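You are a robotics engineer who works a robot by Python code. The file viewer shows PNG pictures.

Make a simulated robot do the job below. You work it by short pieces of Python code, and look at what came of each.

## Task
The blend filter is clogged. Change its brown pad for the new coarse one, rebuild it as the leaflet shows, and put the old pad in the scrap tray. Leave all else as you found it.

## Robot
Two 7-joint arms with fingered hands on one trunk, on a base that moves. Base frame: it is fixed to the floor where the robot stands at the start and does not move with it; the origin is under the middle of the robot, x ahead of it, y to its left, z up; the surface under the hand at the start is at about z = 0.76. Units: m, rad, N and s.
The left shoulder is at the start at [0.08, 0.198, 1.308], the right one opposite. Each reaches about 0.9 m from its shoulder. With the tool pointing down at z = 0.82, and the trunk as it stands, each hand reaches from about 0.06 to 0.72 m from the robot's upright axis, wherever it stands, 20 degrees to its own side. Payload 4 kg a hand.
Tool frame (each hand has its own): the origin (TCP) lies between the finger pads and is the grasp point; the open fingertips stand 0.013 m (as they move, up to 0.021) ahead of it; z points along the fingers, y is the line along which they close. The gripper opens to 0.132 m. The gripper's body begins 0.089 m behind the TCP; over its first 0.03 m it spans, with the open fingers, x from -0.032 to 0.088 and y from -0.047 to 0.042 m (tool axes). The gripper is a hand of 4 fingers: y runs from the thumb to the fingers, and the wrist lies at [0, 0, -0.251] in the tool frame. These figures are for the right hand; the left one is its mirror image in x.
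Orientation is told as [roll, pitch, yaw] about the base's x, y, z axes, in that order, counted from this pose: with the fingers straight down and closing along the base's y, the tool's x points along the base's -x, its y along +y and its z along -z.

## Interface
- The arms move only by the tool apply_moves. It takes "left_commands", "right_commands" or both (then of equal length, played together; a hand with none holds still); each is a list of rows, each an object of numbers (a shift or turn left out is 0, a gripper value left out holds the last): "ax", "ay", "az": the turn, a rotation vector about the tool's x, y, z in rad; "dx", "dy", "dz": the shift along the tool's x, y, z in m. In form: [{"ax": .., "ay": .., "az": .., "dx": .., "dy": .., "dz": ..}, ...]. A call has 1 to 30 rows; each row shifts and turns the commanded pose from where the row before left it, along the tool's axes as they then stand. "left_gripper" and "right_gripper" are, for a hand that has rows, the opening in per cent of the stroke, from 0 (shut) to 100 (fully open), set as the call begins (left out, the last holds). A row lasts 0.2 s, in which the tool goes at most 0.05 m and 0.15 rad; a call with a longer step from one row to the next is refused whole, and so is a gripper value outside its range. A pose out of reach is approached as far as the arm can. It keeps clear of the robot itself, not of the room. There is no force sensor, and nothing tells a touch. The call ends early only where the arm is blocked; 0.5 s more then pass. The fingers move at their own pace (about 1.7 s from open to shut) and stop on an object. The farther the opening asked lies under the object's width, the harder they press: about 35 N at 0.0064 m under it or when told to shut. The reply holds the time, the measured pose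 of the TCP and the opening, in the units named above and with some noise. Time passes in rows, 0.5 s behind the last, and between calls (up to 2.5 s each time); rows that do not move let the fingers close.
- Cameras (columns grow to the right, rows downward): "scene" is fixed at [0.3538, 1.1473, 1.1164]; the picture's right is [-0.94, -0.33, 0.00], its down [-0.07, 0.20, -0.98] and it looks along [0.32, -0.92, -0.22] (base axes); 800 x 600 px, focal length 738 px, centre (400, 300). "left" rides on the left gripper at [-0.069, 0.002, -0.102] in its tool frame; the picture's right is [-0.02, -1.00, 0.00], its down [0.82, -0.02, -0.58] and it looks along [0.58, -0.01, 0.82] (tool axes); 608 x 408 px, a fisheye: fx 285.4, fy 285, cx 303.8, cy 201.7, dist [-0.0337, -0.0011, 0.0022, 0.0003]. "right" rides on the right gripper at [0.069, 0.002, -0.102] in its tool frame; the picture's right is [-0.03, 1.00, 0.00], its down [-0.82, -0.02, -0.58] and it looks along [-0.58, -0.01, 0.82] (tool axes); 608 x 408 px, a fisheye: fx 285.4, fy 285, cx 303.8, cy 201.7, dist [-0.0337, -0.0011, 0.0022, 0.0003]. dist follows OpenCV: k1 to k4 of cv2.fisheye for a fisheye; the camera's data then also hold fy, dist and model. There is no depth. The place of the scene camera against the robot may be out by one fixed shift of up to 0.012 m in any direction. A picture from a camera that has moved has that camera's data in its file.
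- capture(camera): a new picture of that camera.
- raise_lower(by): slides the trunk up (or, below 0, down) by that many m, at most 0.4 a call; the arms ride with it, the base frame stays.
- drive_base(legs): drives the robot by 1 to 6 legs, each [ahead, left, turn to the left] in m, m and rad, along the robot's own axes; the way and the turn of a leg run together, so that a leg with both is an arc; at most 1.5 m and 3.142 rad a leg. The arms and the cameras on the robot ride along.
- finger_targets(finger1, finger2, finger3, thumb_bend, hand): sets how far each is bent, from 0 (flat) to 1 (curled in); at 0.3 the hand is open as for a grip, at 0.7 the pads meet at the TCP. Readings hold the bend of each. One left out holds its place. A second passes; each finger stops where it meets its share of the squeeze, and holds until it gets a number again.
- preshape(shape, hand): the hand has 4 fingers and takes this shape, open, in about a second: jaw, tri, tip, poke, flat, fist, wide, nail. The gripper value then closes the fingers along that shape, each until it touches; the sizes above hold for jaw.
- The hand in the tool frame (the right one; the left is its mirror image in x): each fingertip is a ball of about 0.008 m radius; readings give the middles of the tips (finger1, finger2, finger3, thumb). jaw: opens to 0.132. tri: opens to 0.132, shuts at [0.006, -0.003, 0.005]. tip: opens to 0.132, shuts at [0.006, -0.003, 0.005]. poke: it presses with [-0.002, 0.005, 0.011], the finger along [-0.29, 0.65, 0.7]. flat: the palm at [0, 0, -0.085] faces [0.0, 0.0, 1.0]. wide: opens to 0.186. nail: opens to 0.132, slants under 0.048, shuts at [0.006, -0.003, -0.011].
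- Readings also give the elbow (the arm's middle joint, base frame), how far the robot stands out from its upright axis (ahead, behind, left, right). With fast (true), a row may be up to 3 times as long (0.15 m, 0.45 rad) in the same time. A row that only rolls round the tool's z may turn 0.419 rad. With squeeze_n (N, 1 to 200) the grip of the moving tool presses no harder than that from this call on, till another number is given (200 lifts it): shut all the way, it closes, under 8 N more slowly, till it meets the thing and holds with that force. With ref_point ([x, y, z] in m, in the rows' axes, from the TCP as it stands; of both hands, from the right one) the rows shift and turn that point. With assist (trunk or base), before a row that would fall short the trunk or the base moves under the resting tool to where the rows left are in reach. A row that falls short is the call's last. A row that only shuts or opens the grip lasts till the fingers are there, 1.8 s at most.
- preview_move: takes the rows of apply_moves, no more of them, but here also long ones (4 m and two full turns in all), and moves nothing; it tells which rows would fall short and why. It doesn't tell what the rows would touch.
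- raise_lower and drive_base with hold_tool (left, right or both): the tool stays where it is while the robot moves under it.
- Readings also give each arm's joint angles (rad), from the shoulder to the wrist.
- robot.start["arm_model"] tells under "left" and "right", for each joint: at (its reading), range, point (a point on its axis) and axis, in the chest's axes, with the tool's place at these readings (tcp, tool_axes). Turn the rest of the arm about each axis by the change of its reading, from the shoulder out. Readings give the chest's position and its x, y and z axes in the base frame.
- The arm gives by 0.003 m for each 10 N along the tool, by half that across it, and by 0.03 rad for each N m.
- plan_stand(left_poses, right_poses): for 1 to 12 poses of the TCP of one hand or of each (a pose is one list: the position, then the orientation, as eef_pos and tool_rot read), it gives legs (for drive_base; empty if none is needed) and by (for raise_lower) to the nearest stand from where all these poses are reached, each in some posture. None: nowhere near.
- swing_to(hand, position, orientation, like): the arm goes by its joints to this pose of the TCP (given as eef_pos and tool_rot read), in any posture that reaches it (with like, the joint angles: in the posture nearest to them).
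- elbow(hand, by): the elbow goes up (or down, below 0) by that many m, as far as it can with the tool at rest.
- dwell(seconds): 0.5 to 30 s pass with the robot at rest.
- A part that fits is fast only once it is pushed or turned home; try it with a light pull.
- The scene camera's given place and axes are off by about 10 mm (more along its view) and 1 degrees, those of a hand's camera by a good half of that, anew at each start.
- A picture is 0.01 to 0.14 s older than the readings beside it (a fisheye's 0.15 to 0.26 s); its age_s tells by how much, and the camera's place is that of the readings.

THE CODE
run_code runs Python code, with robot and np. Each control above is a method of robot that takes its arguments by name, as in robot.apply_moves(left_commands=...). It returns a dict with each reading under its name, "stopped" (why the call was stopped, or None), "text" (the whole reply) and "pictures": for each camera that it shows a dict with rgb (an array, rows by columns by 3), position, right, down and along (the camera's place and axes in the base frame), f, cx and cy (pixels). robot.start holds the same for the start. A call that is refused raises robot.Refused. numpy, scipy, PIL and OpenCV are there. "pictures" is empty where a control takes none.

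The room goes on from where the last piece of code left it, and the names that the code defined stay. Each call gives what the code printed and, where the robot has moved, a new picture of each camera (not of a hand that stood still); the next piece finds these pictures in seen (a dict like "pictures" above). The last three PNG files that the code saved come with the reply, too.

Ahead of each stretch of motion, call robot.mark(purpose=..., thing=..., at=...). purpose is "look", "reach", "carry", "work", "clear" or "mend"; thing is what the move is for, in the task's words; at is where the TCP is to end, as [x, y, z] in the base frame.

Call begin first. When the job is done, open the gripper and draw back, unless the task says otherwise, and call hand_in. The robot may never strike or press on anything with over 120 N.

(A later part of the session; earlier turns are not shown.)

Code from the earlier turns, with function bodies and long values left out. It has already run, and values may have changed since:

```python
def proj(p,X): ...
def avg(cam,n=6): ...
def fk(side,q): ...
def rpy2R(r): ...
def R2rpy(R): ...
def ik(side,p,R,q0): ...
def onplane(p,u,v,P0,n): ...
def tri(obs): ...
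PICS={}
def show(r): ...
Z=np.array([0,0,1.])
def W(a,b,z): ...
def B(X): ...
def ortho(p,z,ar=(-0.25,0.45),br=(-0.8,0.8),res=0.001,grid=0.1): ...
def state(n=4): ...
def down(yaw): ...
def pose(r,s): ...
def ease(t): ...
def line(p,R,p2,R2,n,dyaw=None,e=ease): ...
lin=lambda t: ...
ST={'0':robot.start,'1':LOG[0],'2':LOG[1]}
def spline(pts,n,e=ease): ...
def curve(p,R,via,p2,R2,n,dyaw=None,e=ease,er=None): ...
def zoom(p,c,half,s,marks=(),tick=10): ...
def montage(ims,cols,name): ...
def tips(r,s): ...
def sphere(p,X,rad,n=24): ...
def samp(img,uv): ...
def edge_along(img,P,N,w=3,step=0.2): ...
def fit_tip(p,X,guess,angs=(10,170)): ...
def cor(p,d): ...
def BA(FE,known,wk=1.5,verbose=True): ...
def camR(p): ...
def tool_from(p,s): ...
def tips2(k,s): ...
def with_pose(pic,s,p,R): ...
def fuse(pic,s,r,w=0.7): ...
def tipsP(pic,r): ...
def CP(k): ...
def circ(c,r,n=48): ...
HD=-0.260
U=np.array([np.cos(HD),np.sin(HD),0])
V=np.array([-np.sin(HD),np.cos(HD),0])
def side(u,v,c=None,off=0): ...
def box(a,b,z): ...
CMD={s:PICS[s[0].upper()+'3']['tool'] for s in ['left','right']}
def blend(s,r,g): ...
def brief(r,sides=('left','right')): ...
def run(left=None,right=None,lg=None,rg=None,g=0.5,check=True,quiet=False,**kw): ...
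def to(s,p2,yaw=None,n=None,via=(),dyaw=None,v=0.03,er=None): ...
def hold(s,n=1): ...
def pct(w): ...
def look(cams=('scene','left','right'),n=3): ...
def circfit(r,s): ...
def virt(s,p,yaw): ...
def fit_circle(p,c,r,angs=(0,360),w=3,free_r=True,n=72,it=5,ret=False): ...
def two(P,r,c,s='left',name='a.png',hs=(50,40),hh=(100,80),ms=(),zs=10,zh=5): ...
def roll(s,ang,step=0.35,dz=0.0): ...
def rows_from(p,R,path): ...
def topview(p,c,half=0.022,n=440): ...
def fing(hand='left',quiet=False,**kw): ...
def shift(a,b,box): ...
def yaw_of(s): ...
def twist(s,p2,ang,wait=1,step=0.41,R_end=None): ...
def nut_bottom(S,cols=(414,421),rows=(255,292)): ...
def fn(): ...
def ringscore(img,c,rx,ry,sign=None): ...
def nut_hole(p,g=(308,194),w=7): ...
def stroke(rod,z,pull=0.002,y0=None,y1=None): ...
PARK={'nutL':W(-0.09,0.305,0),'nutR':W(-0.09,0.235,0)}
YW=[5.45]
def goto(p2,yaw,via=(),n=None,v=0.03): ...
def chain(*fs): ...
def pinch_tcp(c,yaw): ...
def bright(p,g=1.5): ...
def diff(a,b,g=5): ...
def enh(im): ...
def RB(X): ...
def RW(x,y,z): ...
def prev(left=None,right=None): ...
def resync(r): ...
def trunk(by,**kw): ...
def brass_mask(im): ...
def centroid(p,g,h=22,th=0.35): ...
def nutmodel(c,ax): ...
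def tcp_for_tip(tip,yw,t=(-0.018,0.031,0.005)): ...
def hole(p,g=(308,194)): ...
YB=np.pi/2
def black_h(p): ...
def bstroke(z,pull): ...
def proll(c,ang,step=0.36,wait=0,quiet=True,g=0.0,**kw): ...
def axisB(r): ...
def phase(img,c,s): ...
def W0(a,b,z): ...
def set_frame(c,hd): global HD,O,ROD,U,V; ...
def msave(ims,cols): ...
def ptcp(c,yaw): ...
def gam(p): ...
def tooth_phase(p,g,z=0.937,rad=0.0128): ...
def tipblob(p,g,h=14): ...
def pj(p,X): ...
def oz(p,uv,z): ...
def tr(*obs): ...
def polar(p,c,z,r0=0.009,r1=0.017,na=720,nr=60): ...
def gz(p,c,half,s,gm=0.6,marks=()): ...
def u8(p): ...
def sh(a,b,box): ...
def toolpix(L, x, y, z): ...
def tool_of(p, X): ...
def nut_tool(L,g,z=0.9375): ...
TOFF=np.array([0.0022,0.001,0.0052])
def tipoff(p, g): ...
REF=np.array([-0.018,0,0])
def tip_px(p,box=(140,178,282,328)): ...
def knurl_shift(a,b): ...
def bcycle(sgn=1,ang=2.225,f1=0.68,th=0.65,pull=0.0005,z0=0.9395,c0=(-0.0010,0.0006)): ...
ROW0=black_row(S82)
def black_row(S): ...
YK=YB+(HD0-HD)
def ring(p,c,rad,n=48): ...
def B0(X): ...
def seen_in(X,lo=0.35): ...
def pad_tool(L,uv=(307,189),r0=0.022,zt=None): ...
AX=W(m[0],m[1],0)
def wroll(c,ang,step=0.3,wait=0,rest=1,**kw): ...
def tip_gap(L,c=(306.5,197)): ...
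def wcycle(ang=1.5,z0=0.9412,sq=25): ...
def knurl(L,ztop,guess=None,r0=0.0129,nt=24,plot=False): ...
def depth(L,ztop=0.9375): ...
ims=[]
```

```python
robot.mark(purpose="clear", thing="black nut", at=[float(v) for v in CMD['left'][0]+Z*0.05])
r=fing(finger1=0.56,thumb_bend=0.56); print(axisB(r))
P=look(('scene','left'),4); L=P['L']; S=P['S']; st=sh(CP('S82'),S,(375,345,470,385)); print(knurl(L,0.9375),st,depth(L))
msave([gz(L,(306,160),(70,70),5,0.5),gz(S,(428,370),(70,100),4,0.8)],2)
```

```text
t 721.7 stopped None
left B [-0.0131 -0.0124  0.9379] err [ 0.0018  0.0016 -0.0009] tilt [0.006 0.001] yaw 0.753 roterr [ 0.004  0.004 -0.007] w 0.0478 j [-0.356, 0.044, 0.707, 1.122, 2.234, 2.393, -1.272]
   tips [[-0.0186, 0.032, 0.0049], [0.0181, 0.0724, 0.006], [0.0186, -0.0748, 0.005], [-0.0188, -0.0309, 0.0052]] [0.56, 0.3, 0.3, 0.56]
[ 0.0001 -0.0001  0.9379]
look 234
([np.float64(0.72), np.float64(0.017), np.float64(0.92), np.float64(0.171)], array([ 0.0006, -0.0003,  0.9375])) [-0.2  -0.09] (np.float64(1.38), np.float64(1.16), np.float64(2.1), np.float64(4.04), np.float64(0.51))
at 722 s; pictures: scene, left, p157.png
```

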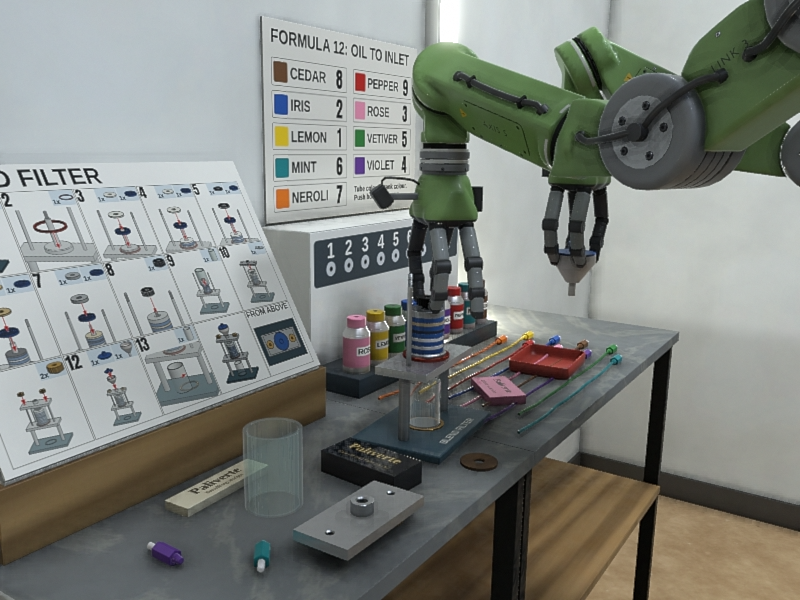

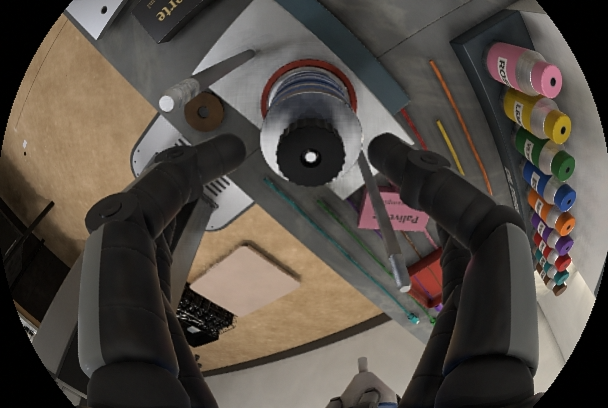

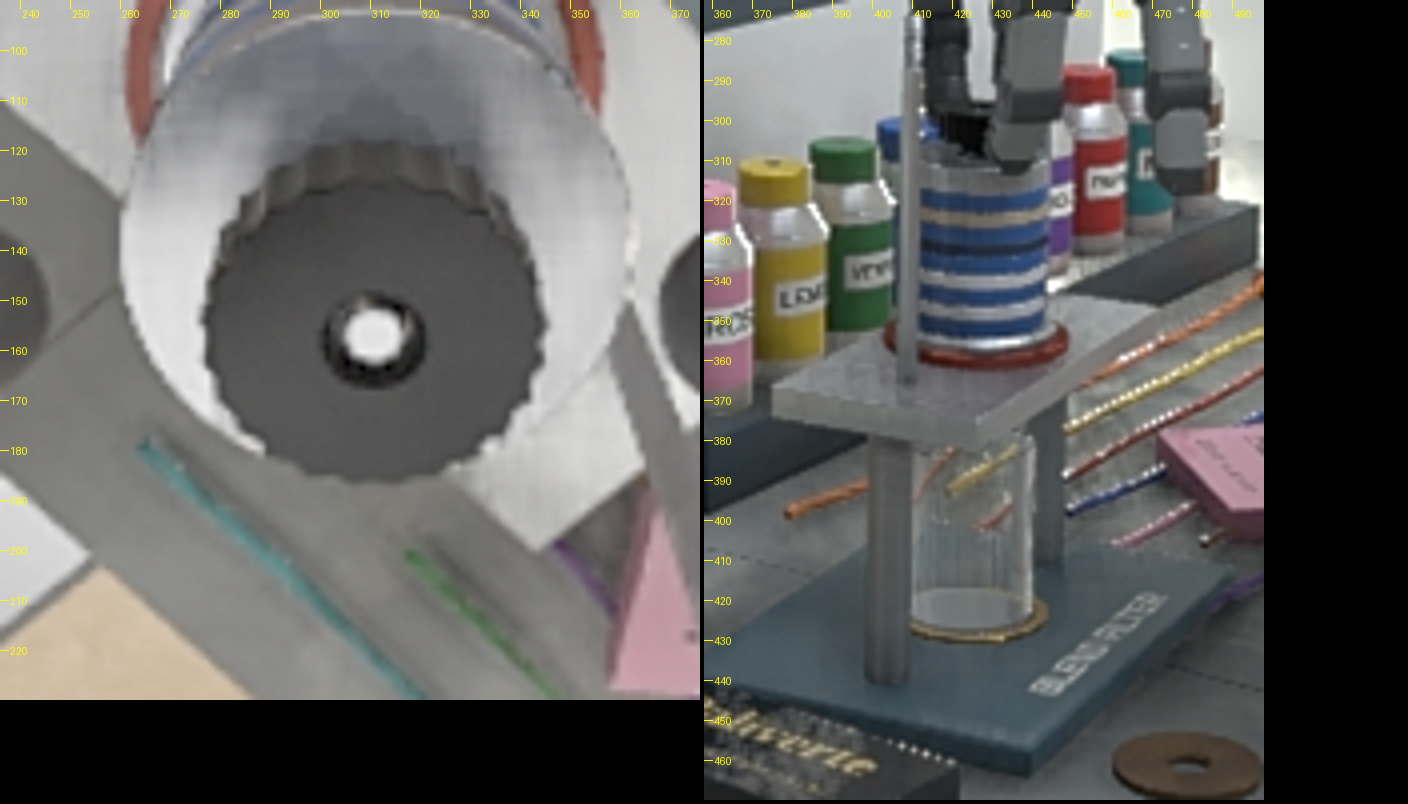

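```python
S=look(('scene',),6)['S']
k0=[k for k in PICS if k[0]=='S'][:3]; print(k0)
S0=CP(k0[0])
msave([gz(S0,(432,410),(35,35),9,0.8),gz(CP('S167'),(428,410),(35,35),9,0.8),gz(S,(428,410),(35,35),9,0.8),gz(CP('L156'),(237,335),(52,52),6,0.6),gz(CP('L234'),(175,100),(52,52),6,0.7),gz(CP('L234'),(395,270),(52,52),6,0.7)],3)
```

```text
look 235
['S0', 'S1', 'S2']
at 722 s; pictures: p158.png
```

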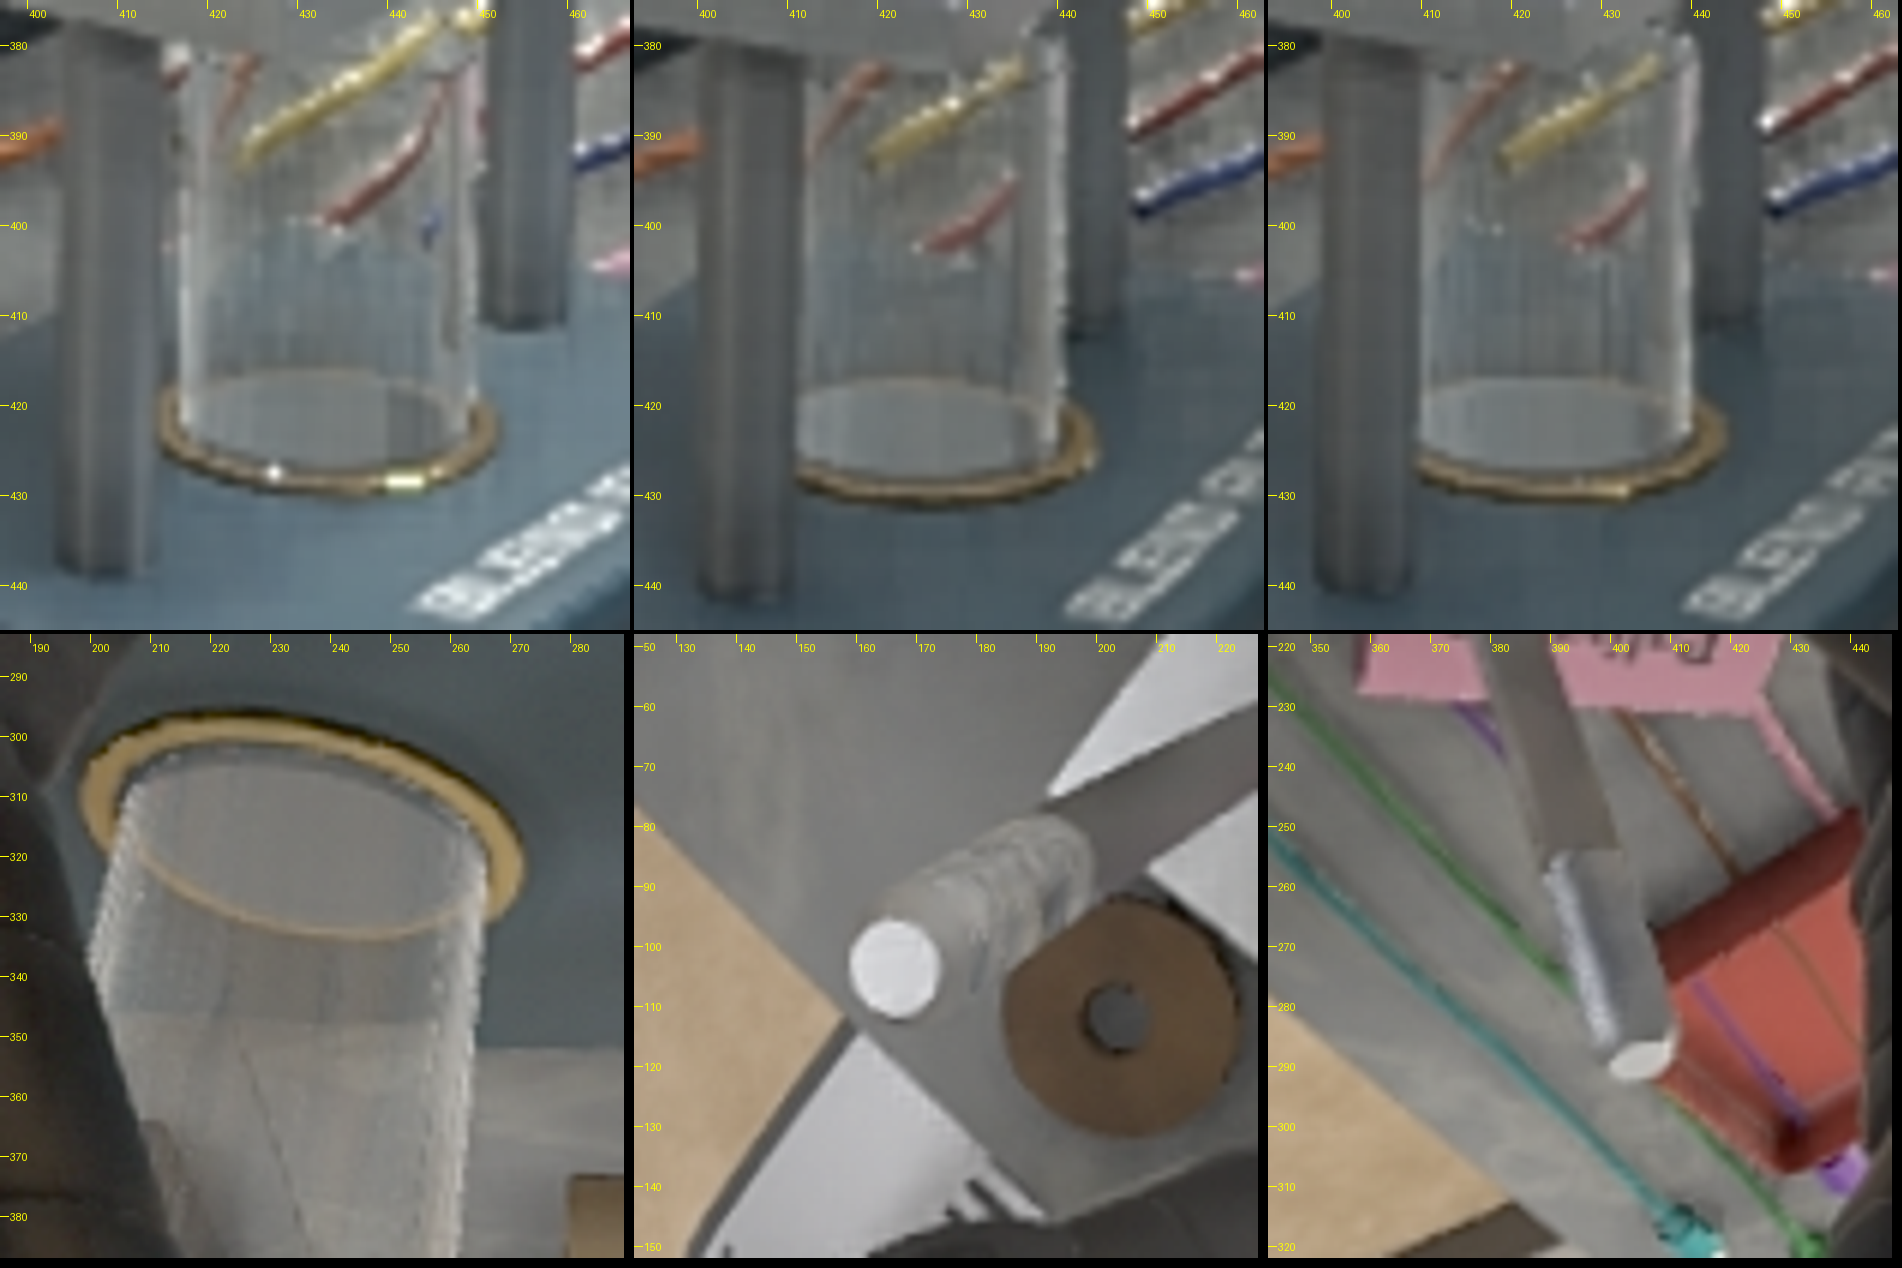

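```python
L=CP('L234'); rl=oz(L,(166.5,103.8),0.973); rr=oz(L,(405,289),0.973); print(B(rl).round(4),B(rr).round(4),np.linalg.norm(rl-rr))
G=np.array(PARK['glass']); print(B(G),B0(G))
robot.mark(purpose="clear", thing="black nut", at=[float(v) for v in CMD['left'][0]+Z*0.06])
p0=CMD['left'][0].copy(); p1=p0.copy(); p1[2]=0.992
r=run(left=goto(p1,YW[0],n=3),g=0.0,quiet=True)
robot.mark(purpose="reach", thing="glass tube", at=[float(G[0]),float(G[1]),0.828])
c=G+Z*0.868
path=goto(c,YK,via=[W(-0.005,0.02,1.008),W(0.025,0.14,0.985),G+Z*0.91-0.01*V],n=12)
print([B(p).round(3).tolist() for p,R in path])
r=run(left=path+[path[-1]]*2,lg=pct(0.068),g=0.0)
P=look(('scene','left'),3); S=P['S']; L=P['L']
rs=fit_circle(L,G+Z*0.842,0.029,angs=(180,360),w=4); print(B(rs[0]).round(4),rs[1:],(tool_of(L,rs[0])+TOFF).round(4))
msave([gz(L,(304,165),(110,90),6,0.7,marks=[np.array(ring(L,rs[0],0.029)),np.array(ring(L,G+Z*0.76,0.029))])],1)
```

```text
[0.0003 0.0482 0.973 ] [-0.0005 -0.0504  0.973 ] 0.09855712633023661
[0.05093777 0.24688851 0.        ] [0.03 0.26 0.  ]
[[-0.011, -0.001, 1.0], [-0.005, 0.018, 1.008], [0.001, 0.044, 1.007], [0.009, 0.075, 1.002], [0.017, 0.109, 0.994], [0.025, 0.142, 0.984], [0.035, 0.174, 0.97], [0.044, 0.205, 0.949], [0.05, 0.227, 0.926], [0.051, 0.239, 0.905], [0.051, 0.245, 0.884], [0.051, 0.247, 0.868]]
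t 726.5 stopped None
left B [0.0535 0.2482 0.8702] err [0.0026 0.0013 0.0022] tilt [-0.004 -0.001] yaw 1.444 roterr [-0.    -0.004 -0.009] w 0.0673 j [0.23, 0.216, 0.459, 0.988, 2.459, 2.039, -0.946]
   tips [[-0.0178, 0.0416, 0.0048], [0.0174, 0.042, 0.0054], [0.0182, -0.0423, 0.0051], [-0.0186, -0.0422, 0.0057]] [0.5, 0.5, 0.5, 0.5]
look 236
[0.0526 0.2461 0.842 ] (np.float64(0.02945429457467867), 0.12916417338001512) [0.0021 0.001  0.0279]
at 726 s; pictures: scene, left, p159.png
```

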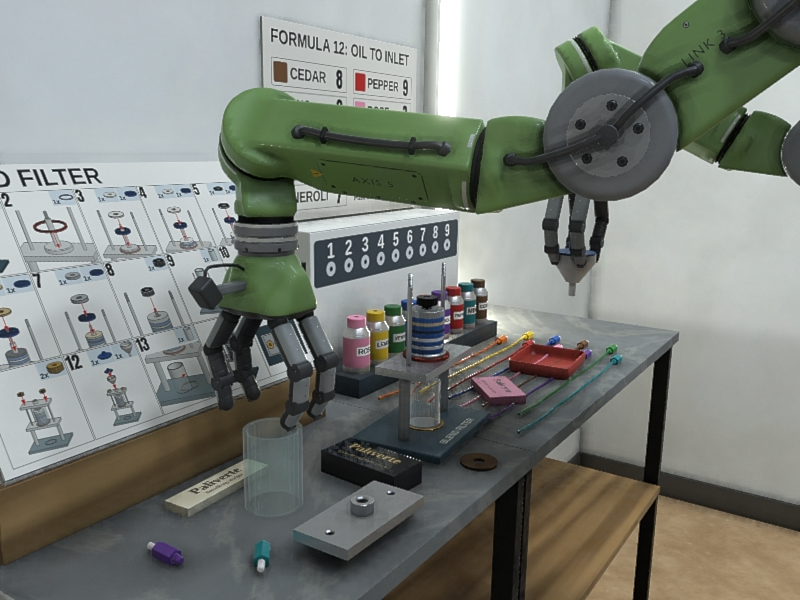

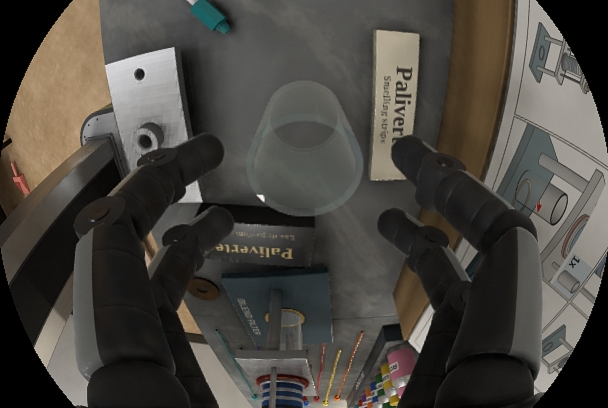

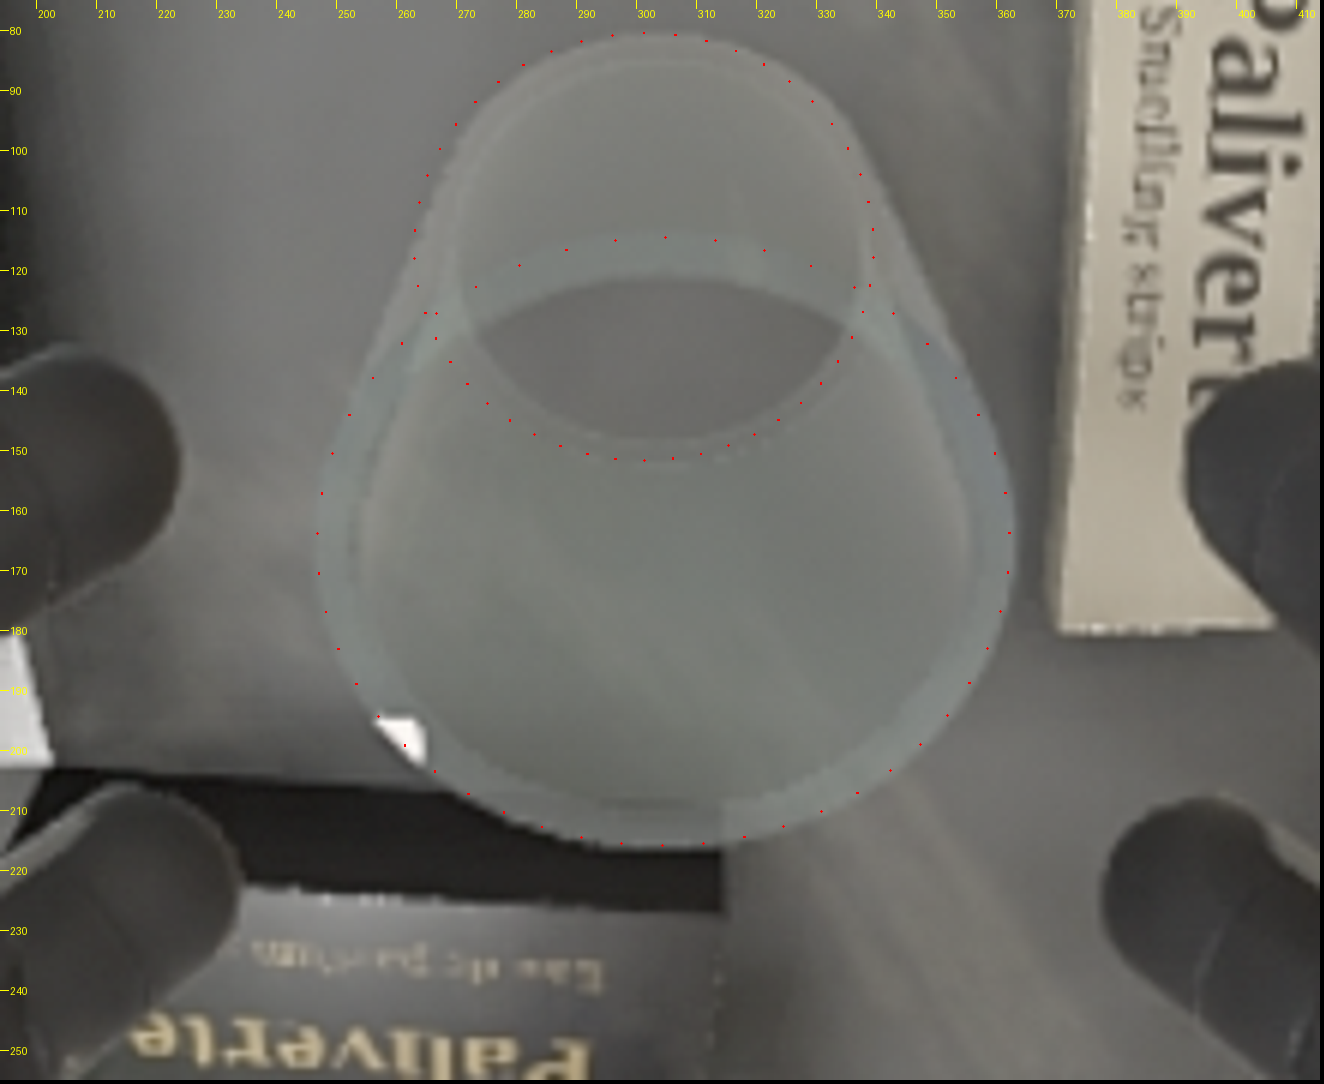

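```python
G=np.array([rs[0][0],rs[0][1],0])
c=G+Z*0.8285-0.0008*U-0.0008*V
path=goto(c,YK,n=4)
r=run(left=path+[path[-1]],g=0.0)
r=run(left=hold('left',1),lg=0,squeeze_n=15,g=0.0); zg=pose(r,'left')[0][2]
robot.mark(purpose="carry", thing="glass tube", at=[float(v) for v in W(0,-0.0006,0.935)])
path=goto(c+Z*0.05,YK,n=4)
r=run(left=path+[path[-1]],g=0.0)
P=look(('scene','left'),3); S=P['S']; L=P['L']
p,Rm=pose(r,'left')
top=p+Z*(0.843-zg); bot=p+Z*(0.760-zg)
rt=fit_circle(L,top,0.0293,angs=(200,340),w=4,free_r=False); rb=fit_circle(L,bot,0.0293,angs=(20,160),w=4,free_r=False)
print('top',(tool_of(L,rt[0])+TOFF).round(4),rt[1:],'bottom',(tool_of(L,rb[0])+TOFF).round(4),rb[1:])
msave([gz(L,(304,195),(110,110),5,0.7,marks=[np.array(ring(L,rt[0],0.0293)),np.array(ring(L,rb[0],0.0293))]),gz(S,pj(S,p-Z*0.03),(60,78),7,0.8)],2)
```

```text
t 728.0 stopped None
left B [0.0529 0.2466 0.8297] err [0.0011 0.0013 0.0012] tilt [-0.004 -0.001] yaw 1.444 roterr [-0.    -0.004 -0.009] w 0.0673 j [0.225, 0.265, 0.354, 0.93, 2.545, 1.874, -0.857]
   tips [[-0.0178, 0.0416, 0.0048], [0.0174, 0.042, 0.0054], [0.0182, -0.0423, 0.0051], [-0.0186, -0.0422, 0.0057]] [0.5, 0.5, 0.5, 0.5]
t 729.7 stopped None
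left B [0.0528 0.2467 0.8293] err [0.001  0.0014 0.0008] tilt [-0.003 -0.001] yaw 1.444 roterr [ 0.    -0.003 -0.009] w 0.0424 j [0.225, 0.265, 0.354, 0.93, 2.545, 1.874, -0.857]
   tips [[-0.0179, 0.0288, 0.0054], [0.018, 0.0292, 0.0057], [0.0179, -0.0292, 0.0056], [-0.0189, -0.0271, 0.0052]] [0.57, 0.57, 0.57, 0.57]
t 731.2 stopped None
left B [0.0543 0.2473 0.8796] err [0.0025 0.002  0.0011] tilt [-0.004 -0.001] yaw 1.444 roterr [-0.    -0.004 -0.009] w 0.0424 j [0.227, 0.206, 0.483, 1.0, 2.438, 2.077, -0.963]
   tips [[-0.0179, 0.0288, 0.0054], [0.018, 0.0292, 0.0057], [0.0179, -0.0292, 0.0056], [-0.0189, -0.0271, 0.0052]] [0.57, 0.57, 0.57, 0.57]
look 237
top [-0.0016  0.0001 -0.0142] (0.0293, 0.12215954830076248) bottom [-0.0002  0.0005  0.0688] (0.0293, 0.12051013208332256)
at 731 s; pictures: scene, left
```

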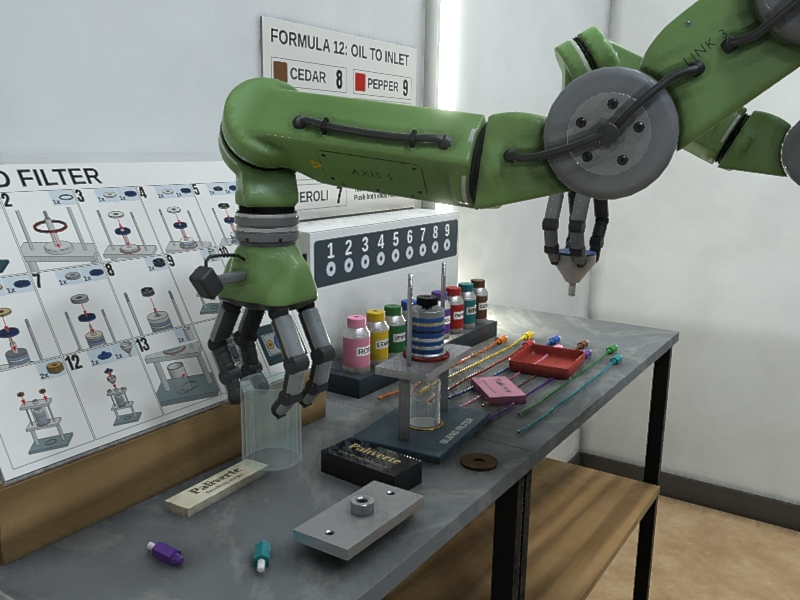

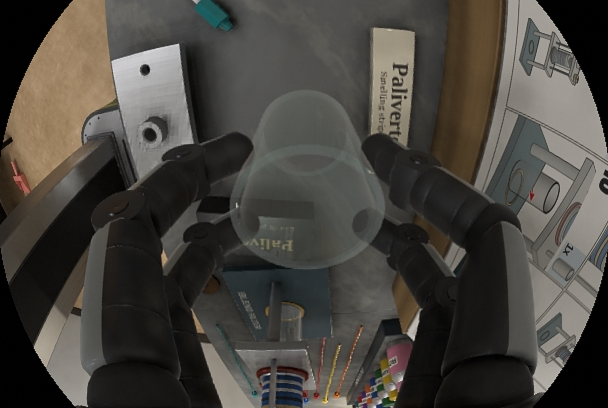

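```python
GB=np.array([-0.0002,0.0005,0.069])
AX=W(0.0001,-0.0006,0)
off=down(HD+YB)@np.array([GB[0],GB[1],0])
c=AX-off+Z*0.997
path=goto(c,YB,via=[W(0.048,0.225,0.96),W(0.03,0.135,1.045),W(0.008,0.04,1.066),AX-off+Z*1.045+0.002*V,AX-off+Z*1.02],n=19)
print([B(p).round(3).tolist() for p,R in path])
r=run(left=path+[path[-1]]*2,g=0.0)
P=look(('scene','left'),3); S=P['S']; L=P['L']
p,Rm=pose(r,'left')
rb=fit_circle(L,p+Rm@GB,0.0293,angs=(20,160),w=3,free_r=False); print('glass bottom',B(rb[0]).round(4),rb[1:],B(p+Rm@GB).round(4))
rn=fit_circle(L,AX+Z*0.9375,0.0129,w=4); print('nut',B(rn[0]).round(4),rn[1:])
msave([gz(L,(304,130),(70,70),7,0.7,marks=[np.array(ring(L,rb[0],0.0293)),np.array(ring(L,rn[0],0.0129))]),gz(S,pj(S,AX+Z*0.935),(55,70),7,0.8)],2)
```

```text
[[0.052, 0.244, 0.89], [0.051, 0.242, 0.904], [0.051, 0.238, 0.922], [0.049, 0.233, 0.94], [0.048, 0.225, 0.96], [0.046, 0.214, 0.979], [0.043, 0.198, 1.0], [0.039, 0.177, 1.02], [0.034, 0.154, 1.036], [0.029, 0.13, 1.047], [0.023, 0.105, 1.055], [0.017, 0.079, 1.062], [0.011, 0.054, 1.065], [0.006, 0.031, 1.065], [0.002, 0.008, 1.054], [0.001, 0.0, 1.04], [0.001, -0.001, 1.021], [0.001, -0.001, 1.007], [0.001, -0.001, 0.997]]
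t 735.9 stopped None
left B [0.0017 0.0001 0.9981] err [0.0011 0.0009 0.0011] tilt [-0.002  0.001] yaw 1.562 roterr [-0.001 -0.002 -0.008] w 0.0424 j [-0.314, 0.091, 0.766, 1.141, 2.032, 2.655, -0.71]
   tips [[-0.0179, 0.0288, 0.0054], [0.018, 0.0292, 0.0057], [0.0179, -0.0292, 0.0056], [-0.0189, -0.0271, 0.0052]] [0.58, 0.57, 0.57, 0.57]
look 238
glass bottom [0.0012 0.0003 0.9291] (0.0293, 0.4312730116295091) [0.0013 0.0003 0.9291]
nut [-0.0002  0.0003  0.9375] (np.float64(0.013986442521308963), 0.7163939970531622)
at 736 s; pictures: scene, left, p161.png
```

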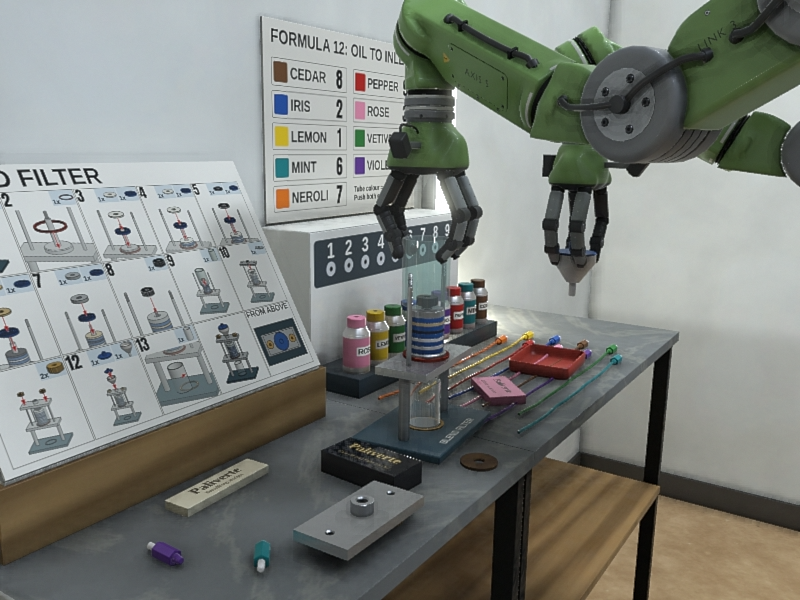

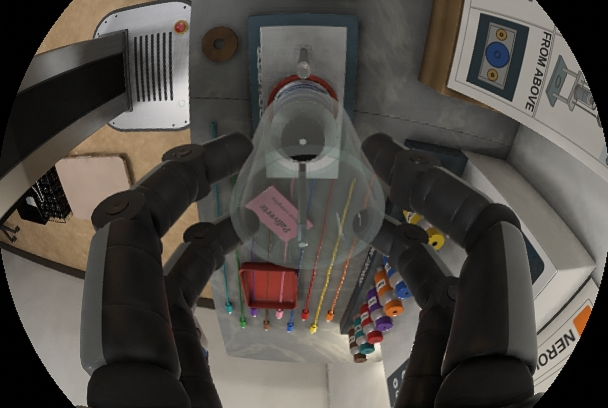

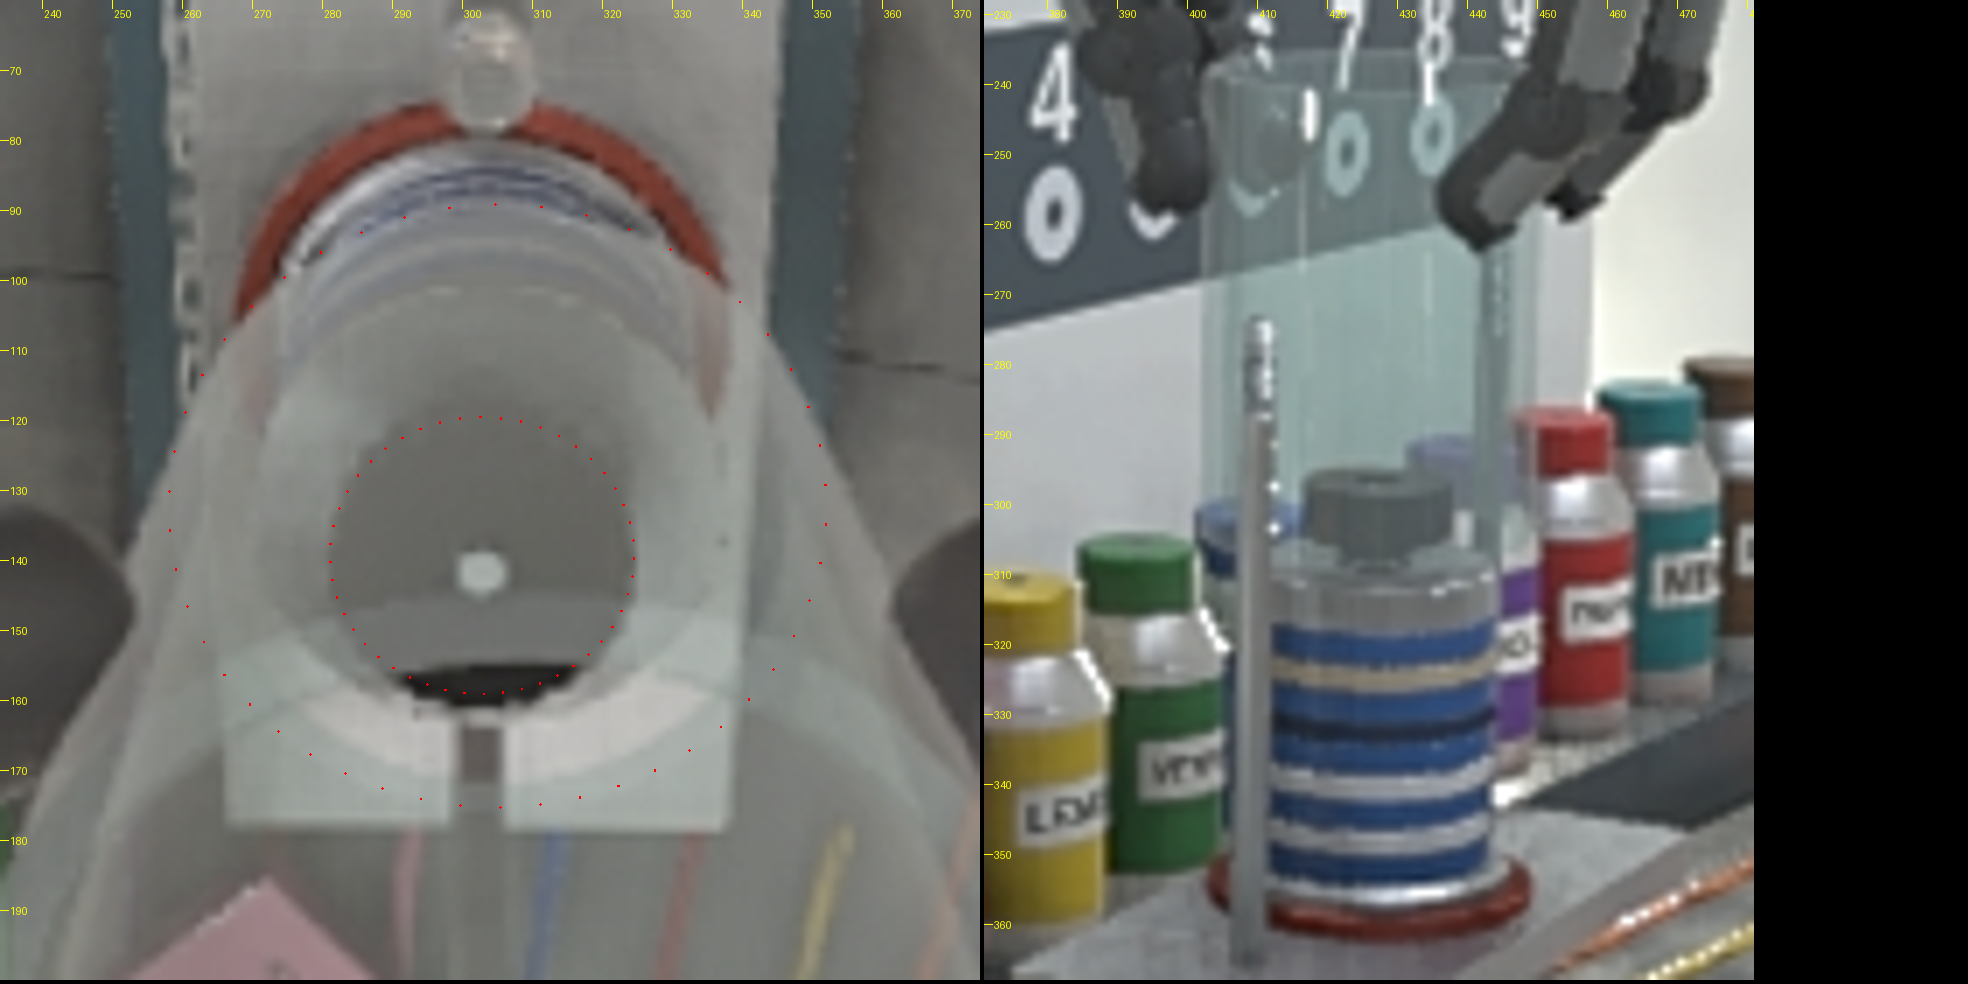

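```python
Xs=oz(L,(302.6,141.8),0.9366); print(B(Xs).round(4))
AX=(AX+np.array([Xs[0],Xs[1],0]))/2; print(B(AX).round(4))
c=AX-off+Z*0.9435-0.0003*U-0.0008*V
path=goto(c,YB,n=5)
r=run(left=path+[path[-1]]*2,g=0.0)
P=look(('scene','left'),3); S=P['S']; L=P['L']
p,Rm=pose(r,'left')
rb=fit_circle(L,p+Rm@GB,0.0293,angs=(20,160),w=2,free_r=False); print('glass bottom',B(rb[0]).round(4),rb[1:],B(p+Rm@GB).round(4))
rn=fit_circle(L,AX+Z*0.9366,0.0022,w=4); print('tip',B(rn[0]).round(4),rn[1:])
msave([gz(L,(304,150),(70,70),7,0.7,marks=[np.array(ring(L,rb[0],0.0293)),pj(L,rn[0])]),gz(S,pj(S,AX+Z*0.885),(40,40),12,0.8)],2)
```

```text
[-0.0004 -0.0013  0.9366]
[-0.0001 -0.0009  0.    ]
t 737.8 stopped None
left B [-0.     -0.0018  0.9446] err [-0.0001  0.0001  0.0011] tilt [-0.002  0.001] yaw 1.562 roterr [-0.001 -0.002 -0.008] w 0.0424 j [-0.319, 0.136, 0.552, 1.206, 2.211, 2.428, -0.527]
   tips [[-0.0179, 0.0288, 0.0054], [0.018, 0.0292, 0.0057], [0.0179, -0.0292, 0.0056], [-0.0189, -0.0271, 0.0052]] [0.58, 0.57, 0.57, 0.57]
look 239
glass bottom [ 0.0001 -0.0017  0.8756] (0.0293, 0.1606222228738351) [-0.0004 -0.0017  0.8756]
tip [-0.0006 -0.0018  0.9366] (np.float64(0.002070860301730555), 0.1348798065232759)
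at 738 s; pictures: scene, left, p162.png
```

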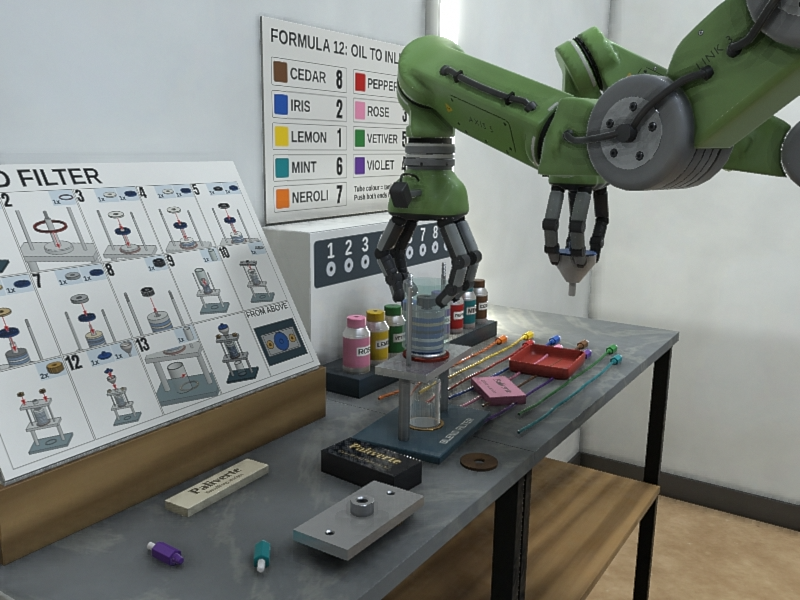

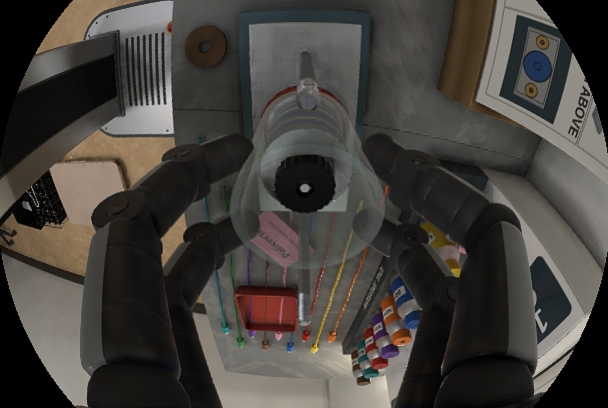

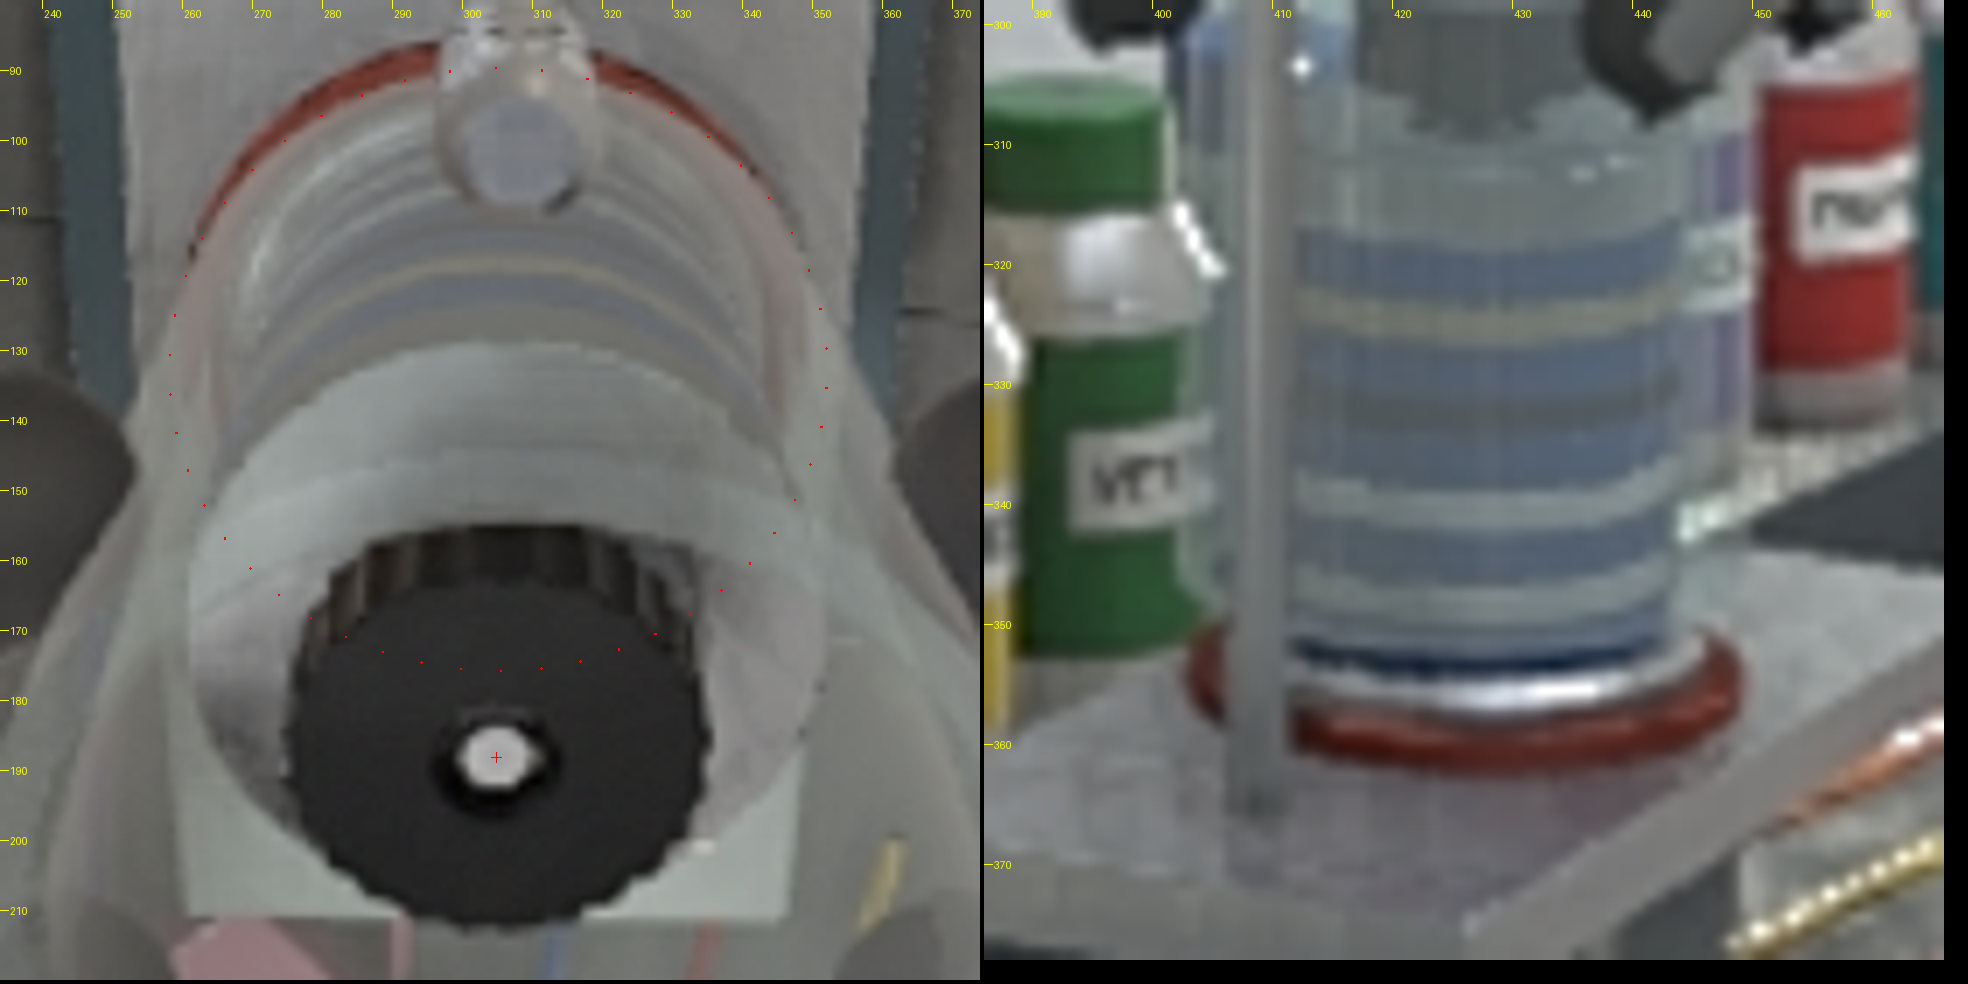

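```python
c=CMD['left'][0].copy(); c[2]=0.9315; R=down(HD+YB); c0=CMD['left'][0].copy()
r=run(left=[(c0+(c-c0)*k,R) for k in (0.25,0.5,0.75,0.9,1,1)],g=0.0)
P=look(('scene','left'),3); S=P['S']; L=P['L']
print([(k,ST[str(k)]['t']) for k in range(56,68) if 'S%d'%k in PICS])
msave([gz(S,pj(S,AX+Z*0.905),(40,55),8,0.8),gz(CP('S62'),pj(S,AX+Z*0.905)+[7,0],(40,55),8,0.8)],2)
```

```text
t 739.5 stopped None
left B [-0.0006  0.      0.935 ] err [-0.0007  0.002   0.0035] tilt [-0.003  0.002] yaw 1.562 roterr [-0.002 -0.003 -0.008] w 0.0425 j [-0.319, 0.147, 0.518, 1.206, 2.244, 2.382, -0.494]
   tips [[-0.0179, 0.0288, 0.0054], [0.018, 0.0292, 0.0057], [0.0179, -0.0292, 0.0056], [-0.0189, -0.0271, 0.0052]] [0.57, 0.57, 0.58, 0.57]
look 240
[(56, 210.7), (57, 215.2), (58, 216.6), (60, 224.7), (61, 229.2), (63, 234.9), (64, 239.2), (65, 241.9), (66, 246.2), (67, 249.4)]
Traceback (most recent call last):
  File "code220", line 6, in <module>
    msave([gz(S,pj(S,AX+Z*0.905),(40,55),8,0.8),gz(CP('S62'),pj(S,AX+Z*0.905)+[7,0],(40,55),8,0.8)],2)
                                                   ~~^^^^^^^
  File "code17", line 27, in CP
    def CP(k): return cor(PICS[k],CAL[k[0]])
                          ~~~~^^^
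KeyError: 'S62'
at 739 s; pictures: scene, left
```

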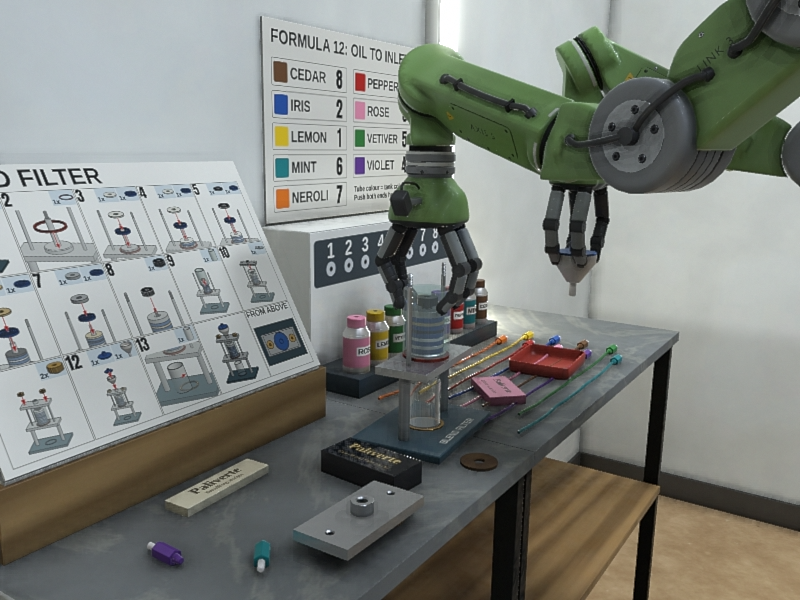

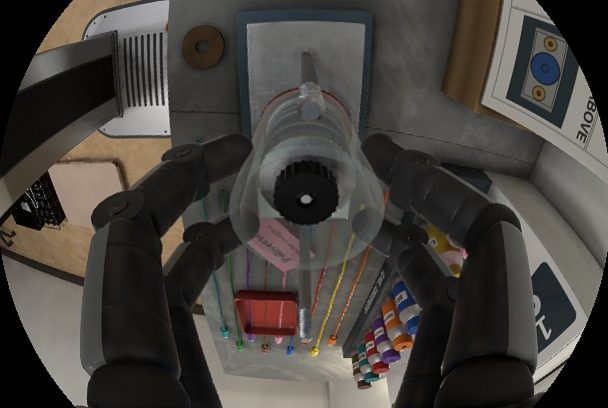

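```python
c=CMD['left'][0].copy(); c[2]=0.9345
robot.mark(purpose="clear", thing="glass tube", at=[float(v) for v in c+Z*0.05])
r=run(left=[(c,R)]*4,lg=pct(0.072),g=0.0)
P=look(('scene','left'),4); S=P['S']; L=P['L']
rt=fit_circle(L,AX+Z*0.9485,0.0293,angs=(200,340),w=4); print(B(rt[0]).round(4),rt[1:])
msave([gz(S,pj(S,AX+Z*0.905),(40,55),8,0.8),gz(CP('S61'),pj(S,AX+Z*0.905)+[7,0],(40,55),8,0.8)],2)
```

```text
t 740.8 stopped None
left B [-0.0006  0.0001  0.9348] err [-0.0007  0.0021  0.0003] tilt [-0.002  0.001] yaw 1.562 roterr [-0.001 -0.002 -0.008] w 0.0702 j [-0.319, 0.143, 0.522, 1.208, 2.241, 2.388, -0.496]
   tips [[-0.0178, 0.044, 0.0052], [0.0182, 0.0441, 0.0043], [0.0179, -0.0424, 0.0051], [-0.0181, -0.0428, 0.0045]] [0.48, 0.48, 0.49, 0.48]
look 241
[ 0.0004 -0.0023  0.9485] (np.float64(0.02724932011307909), 0.41527002787550704)
at 741 s; pictures: scene, left, p163.png
```

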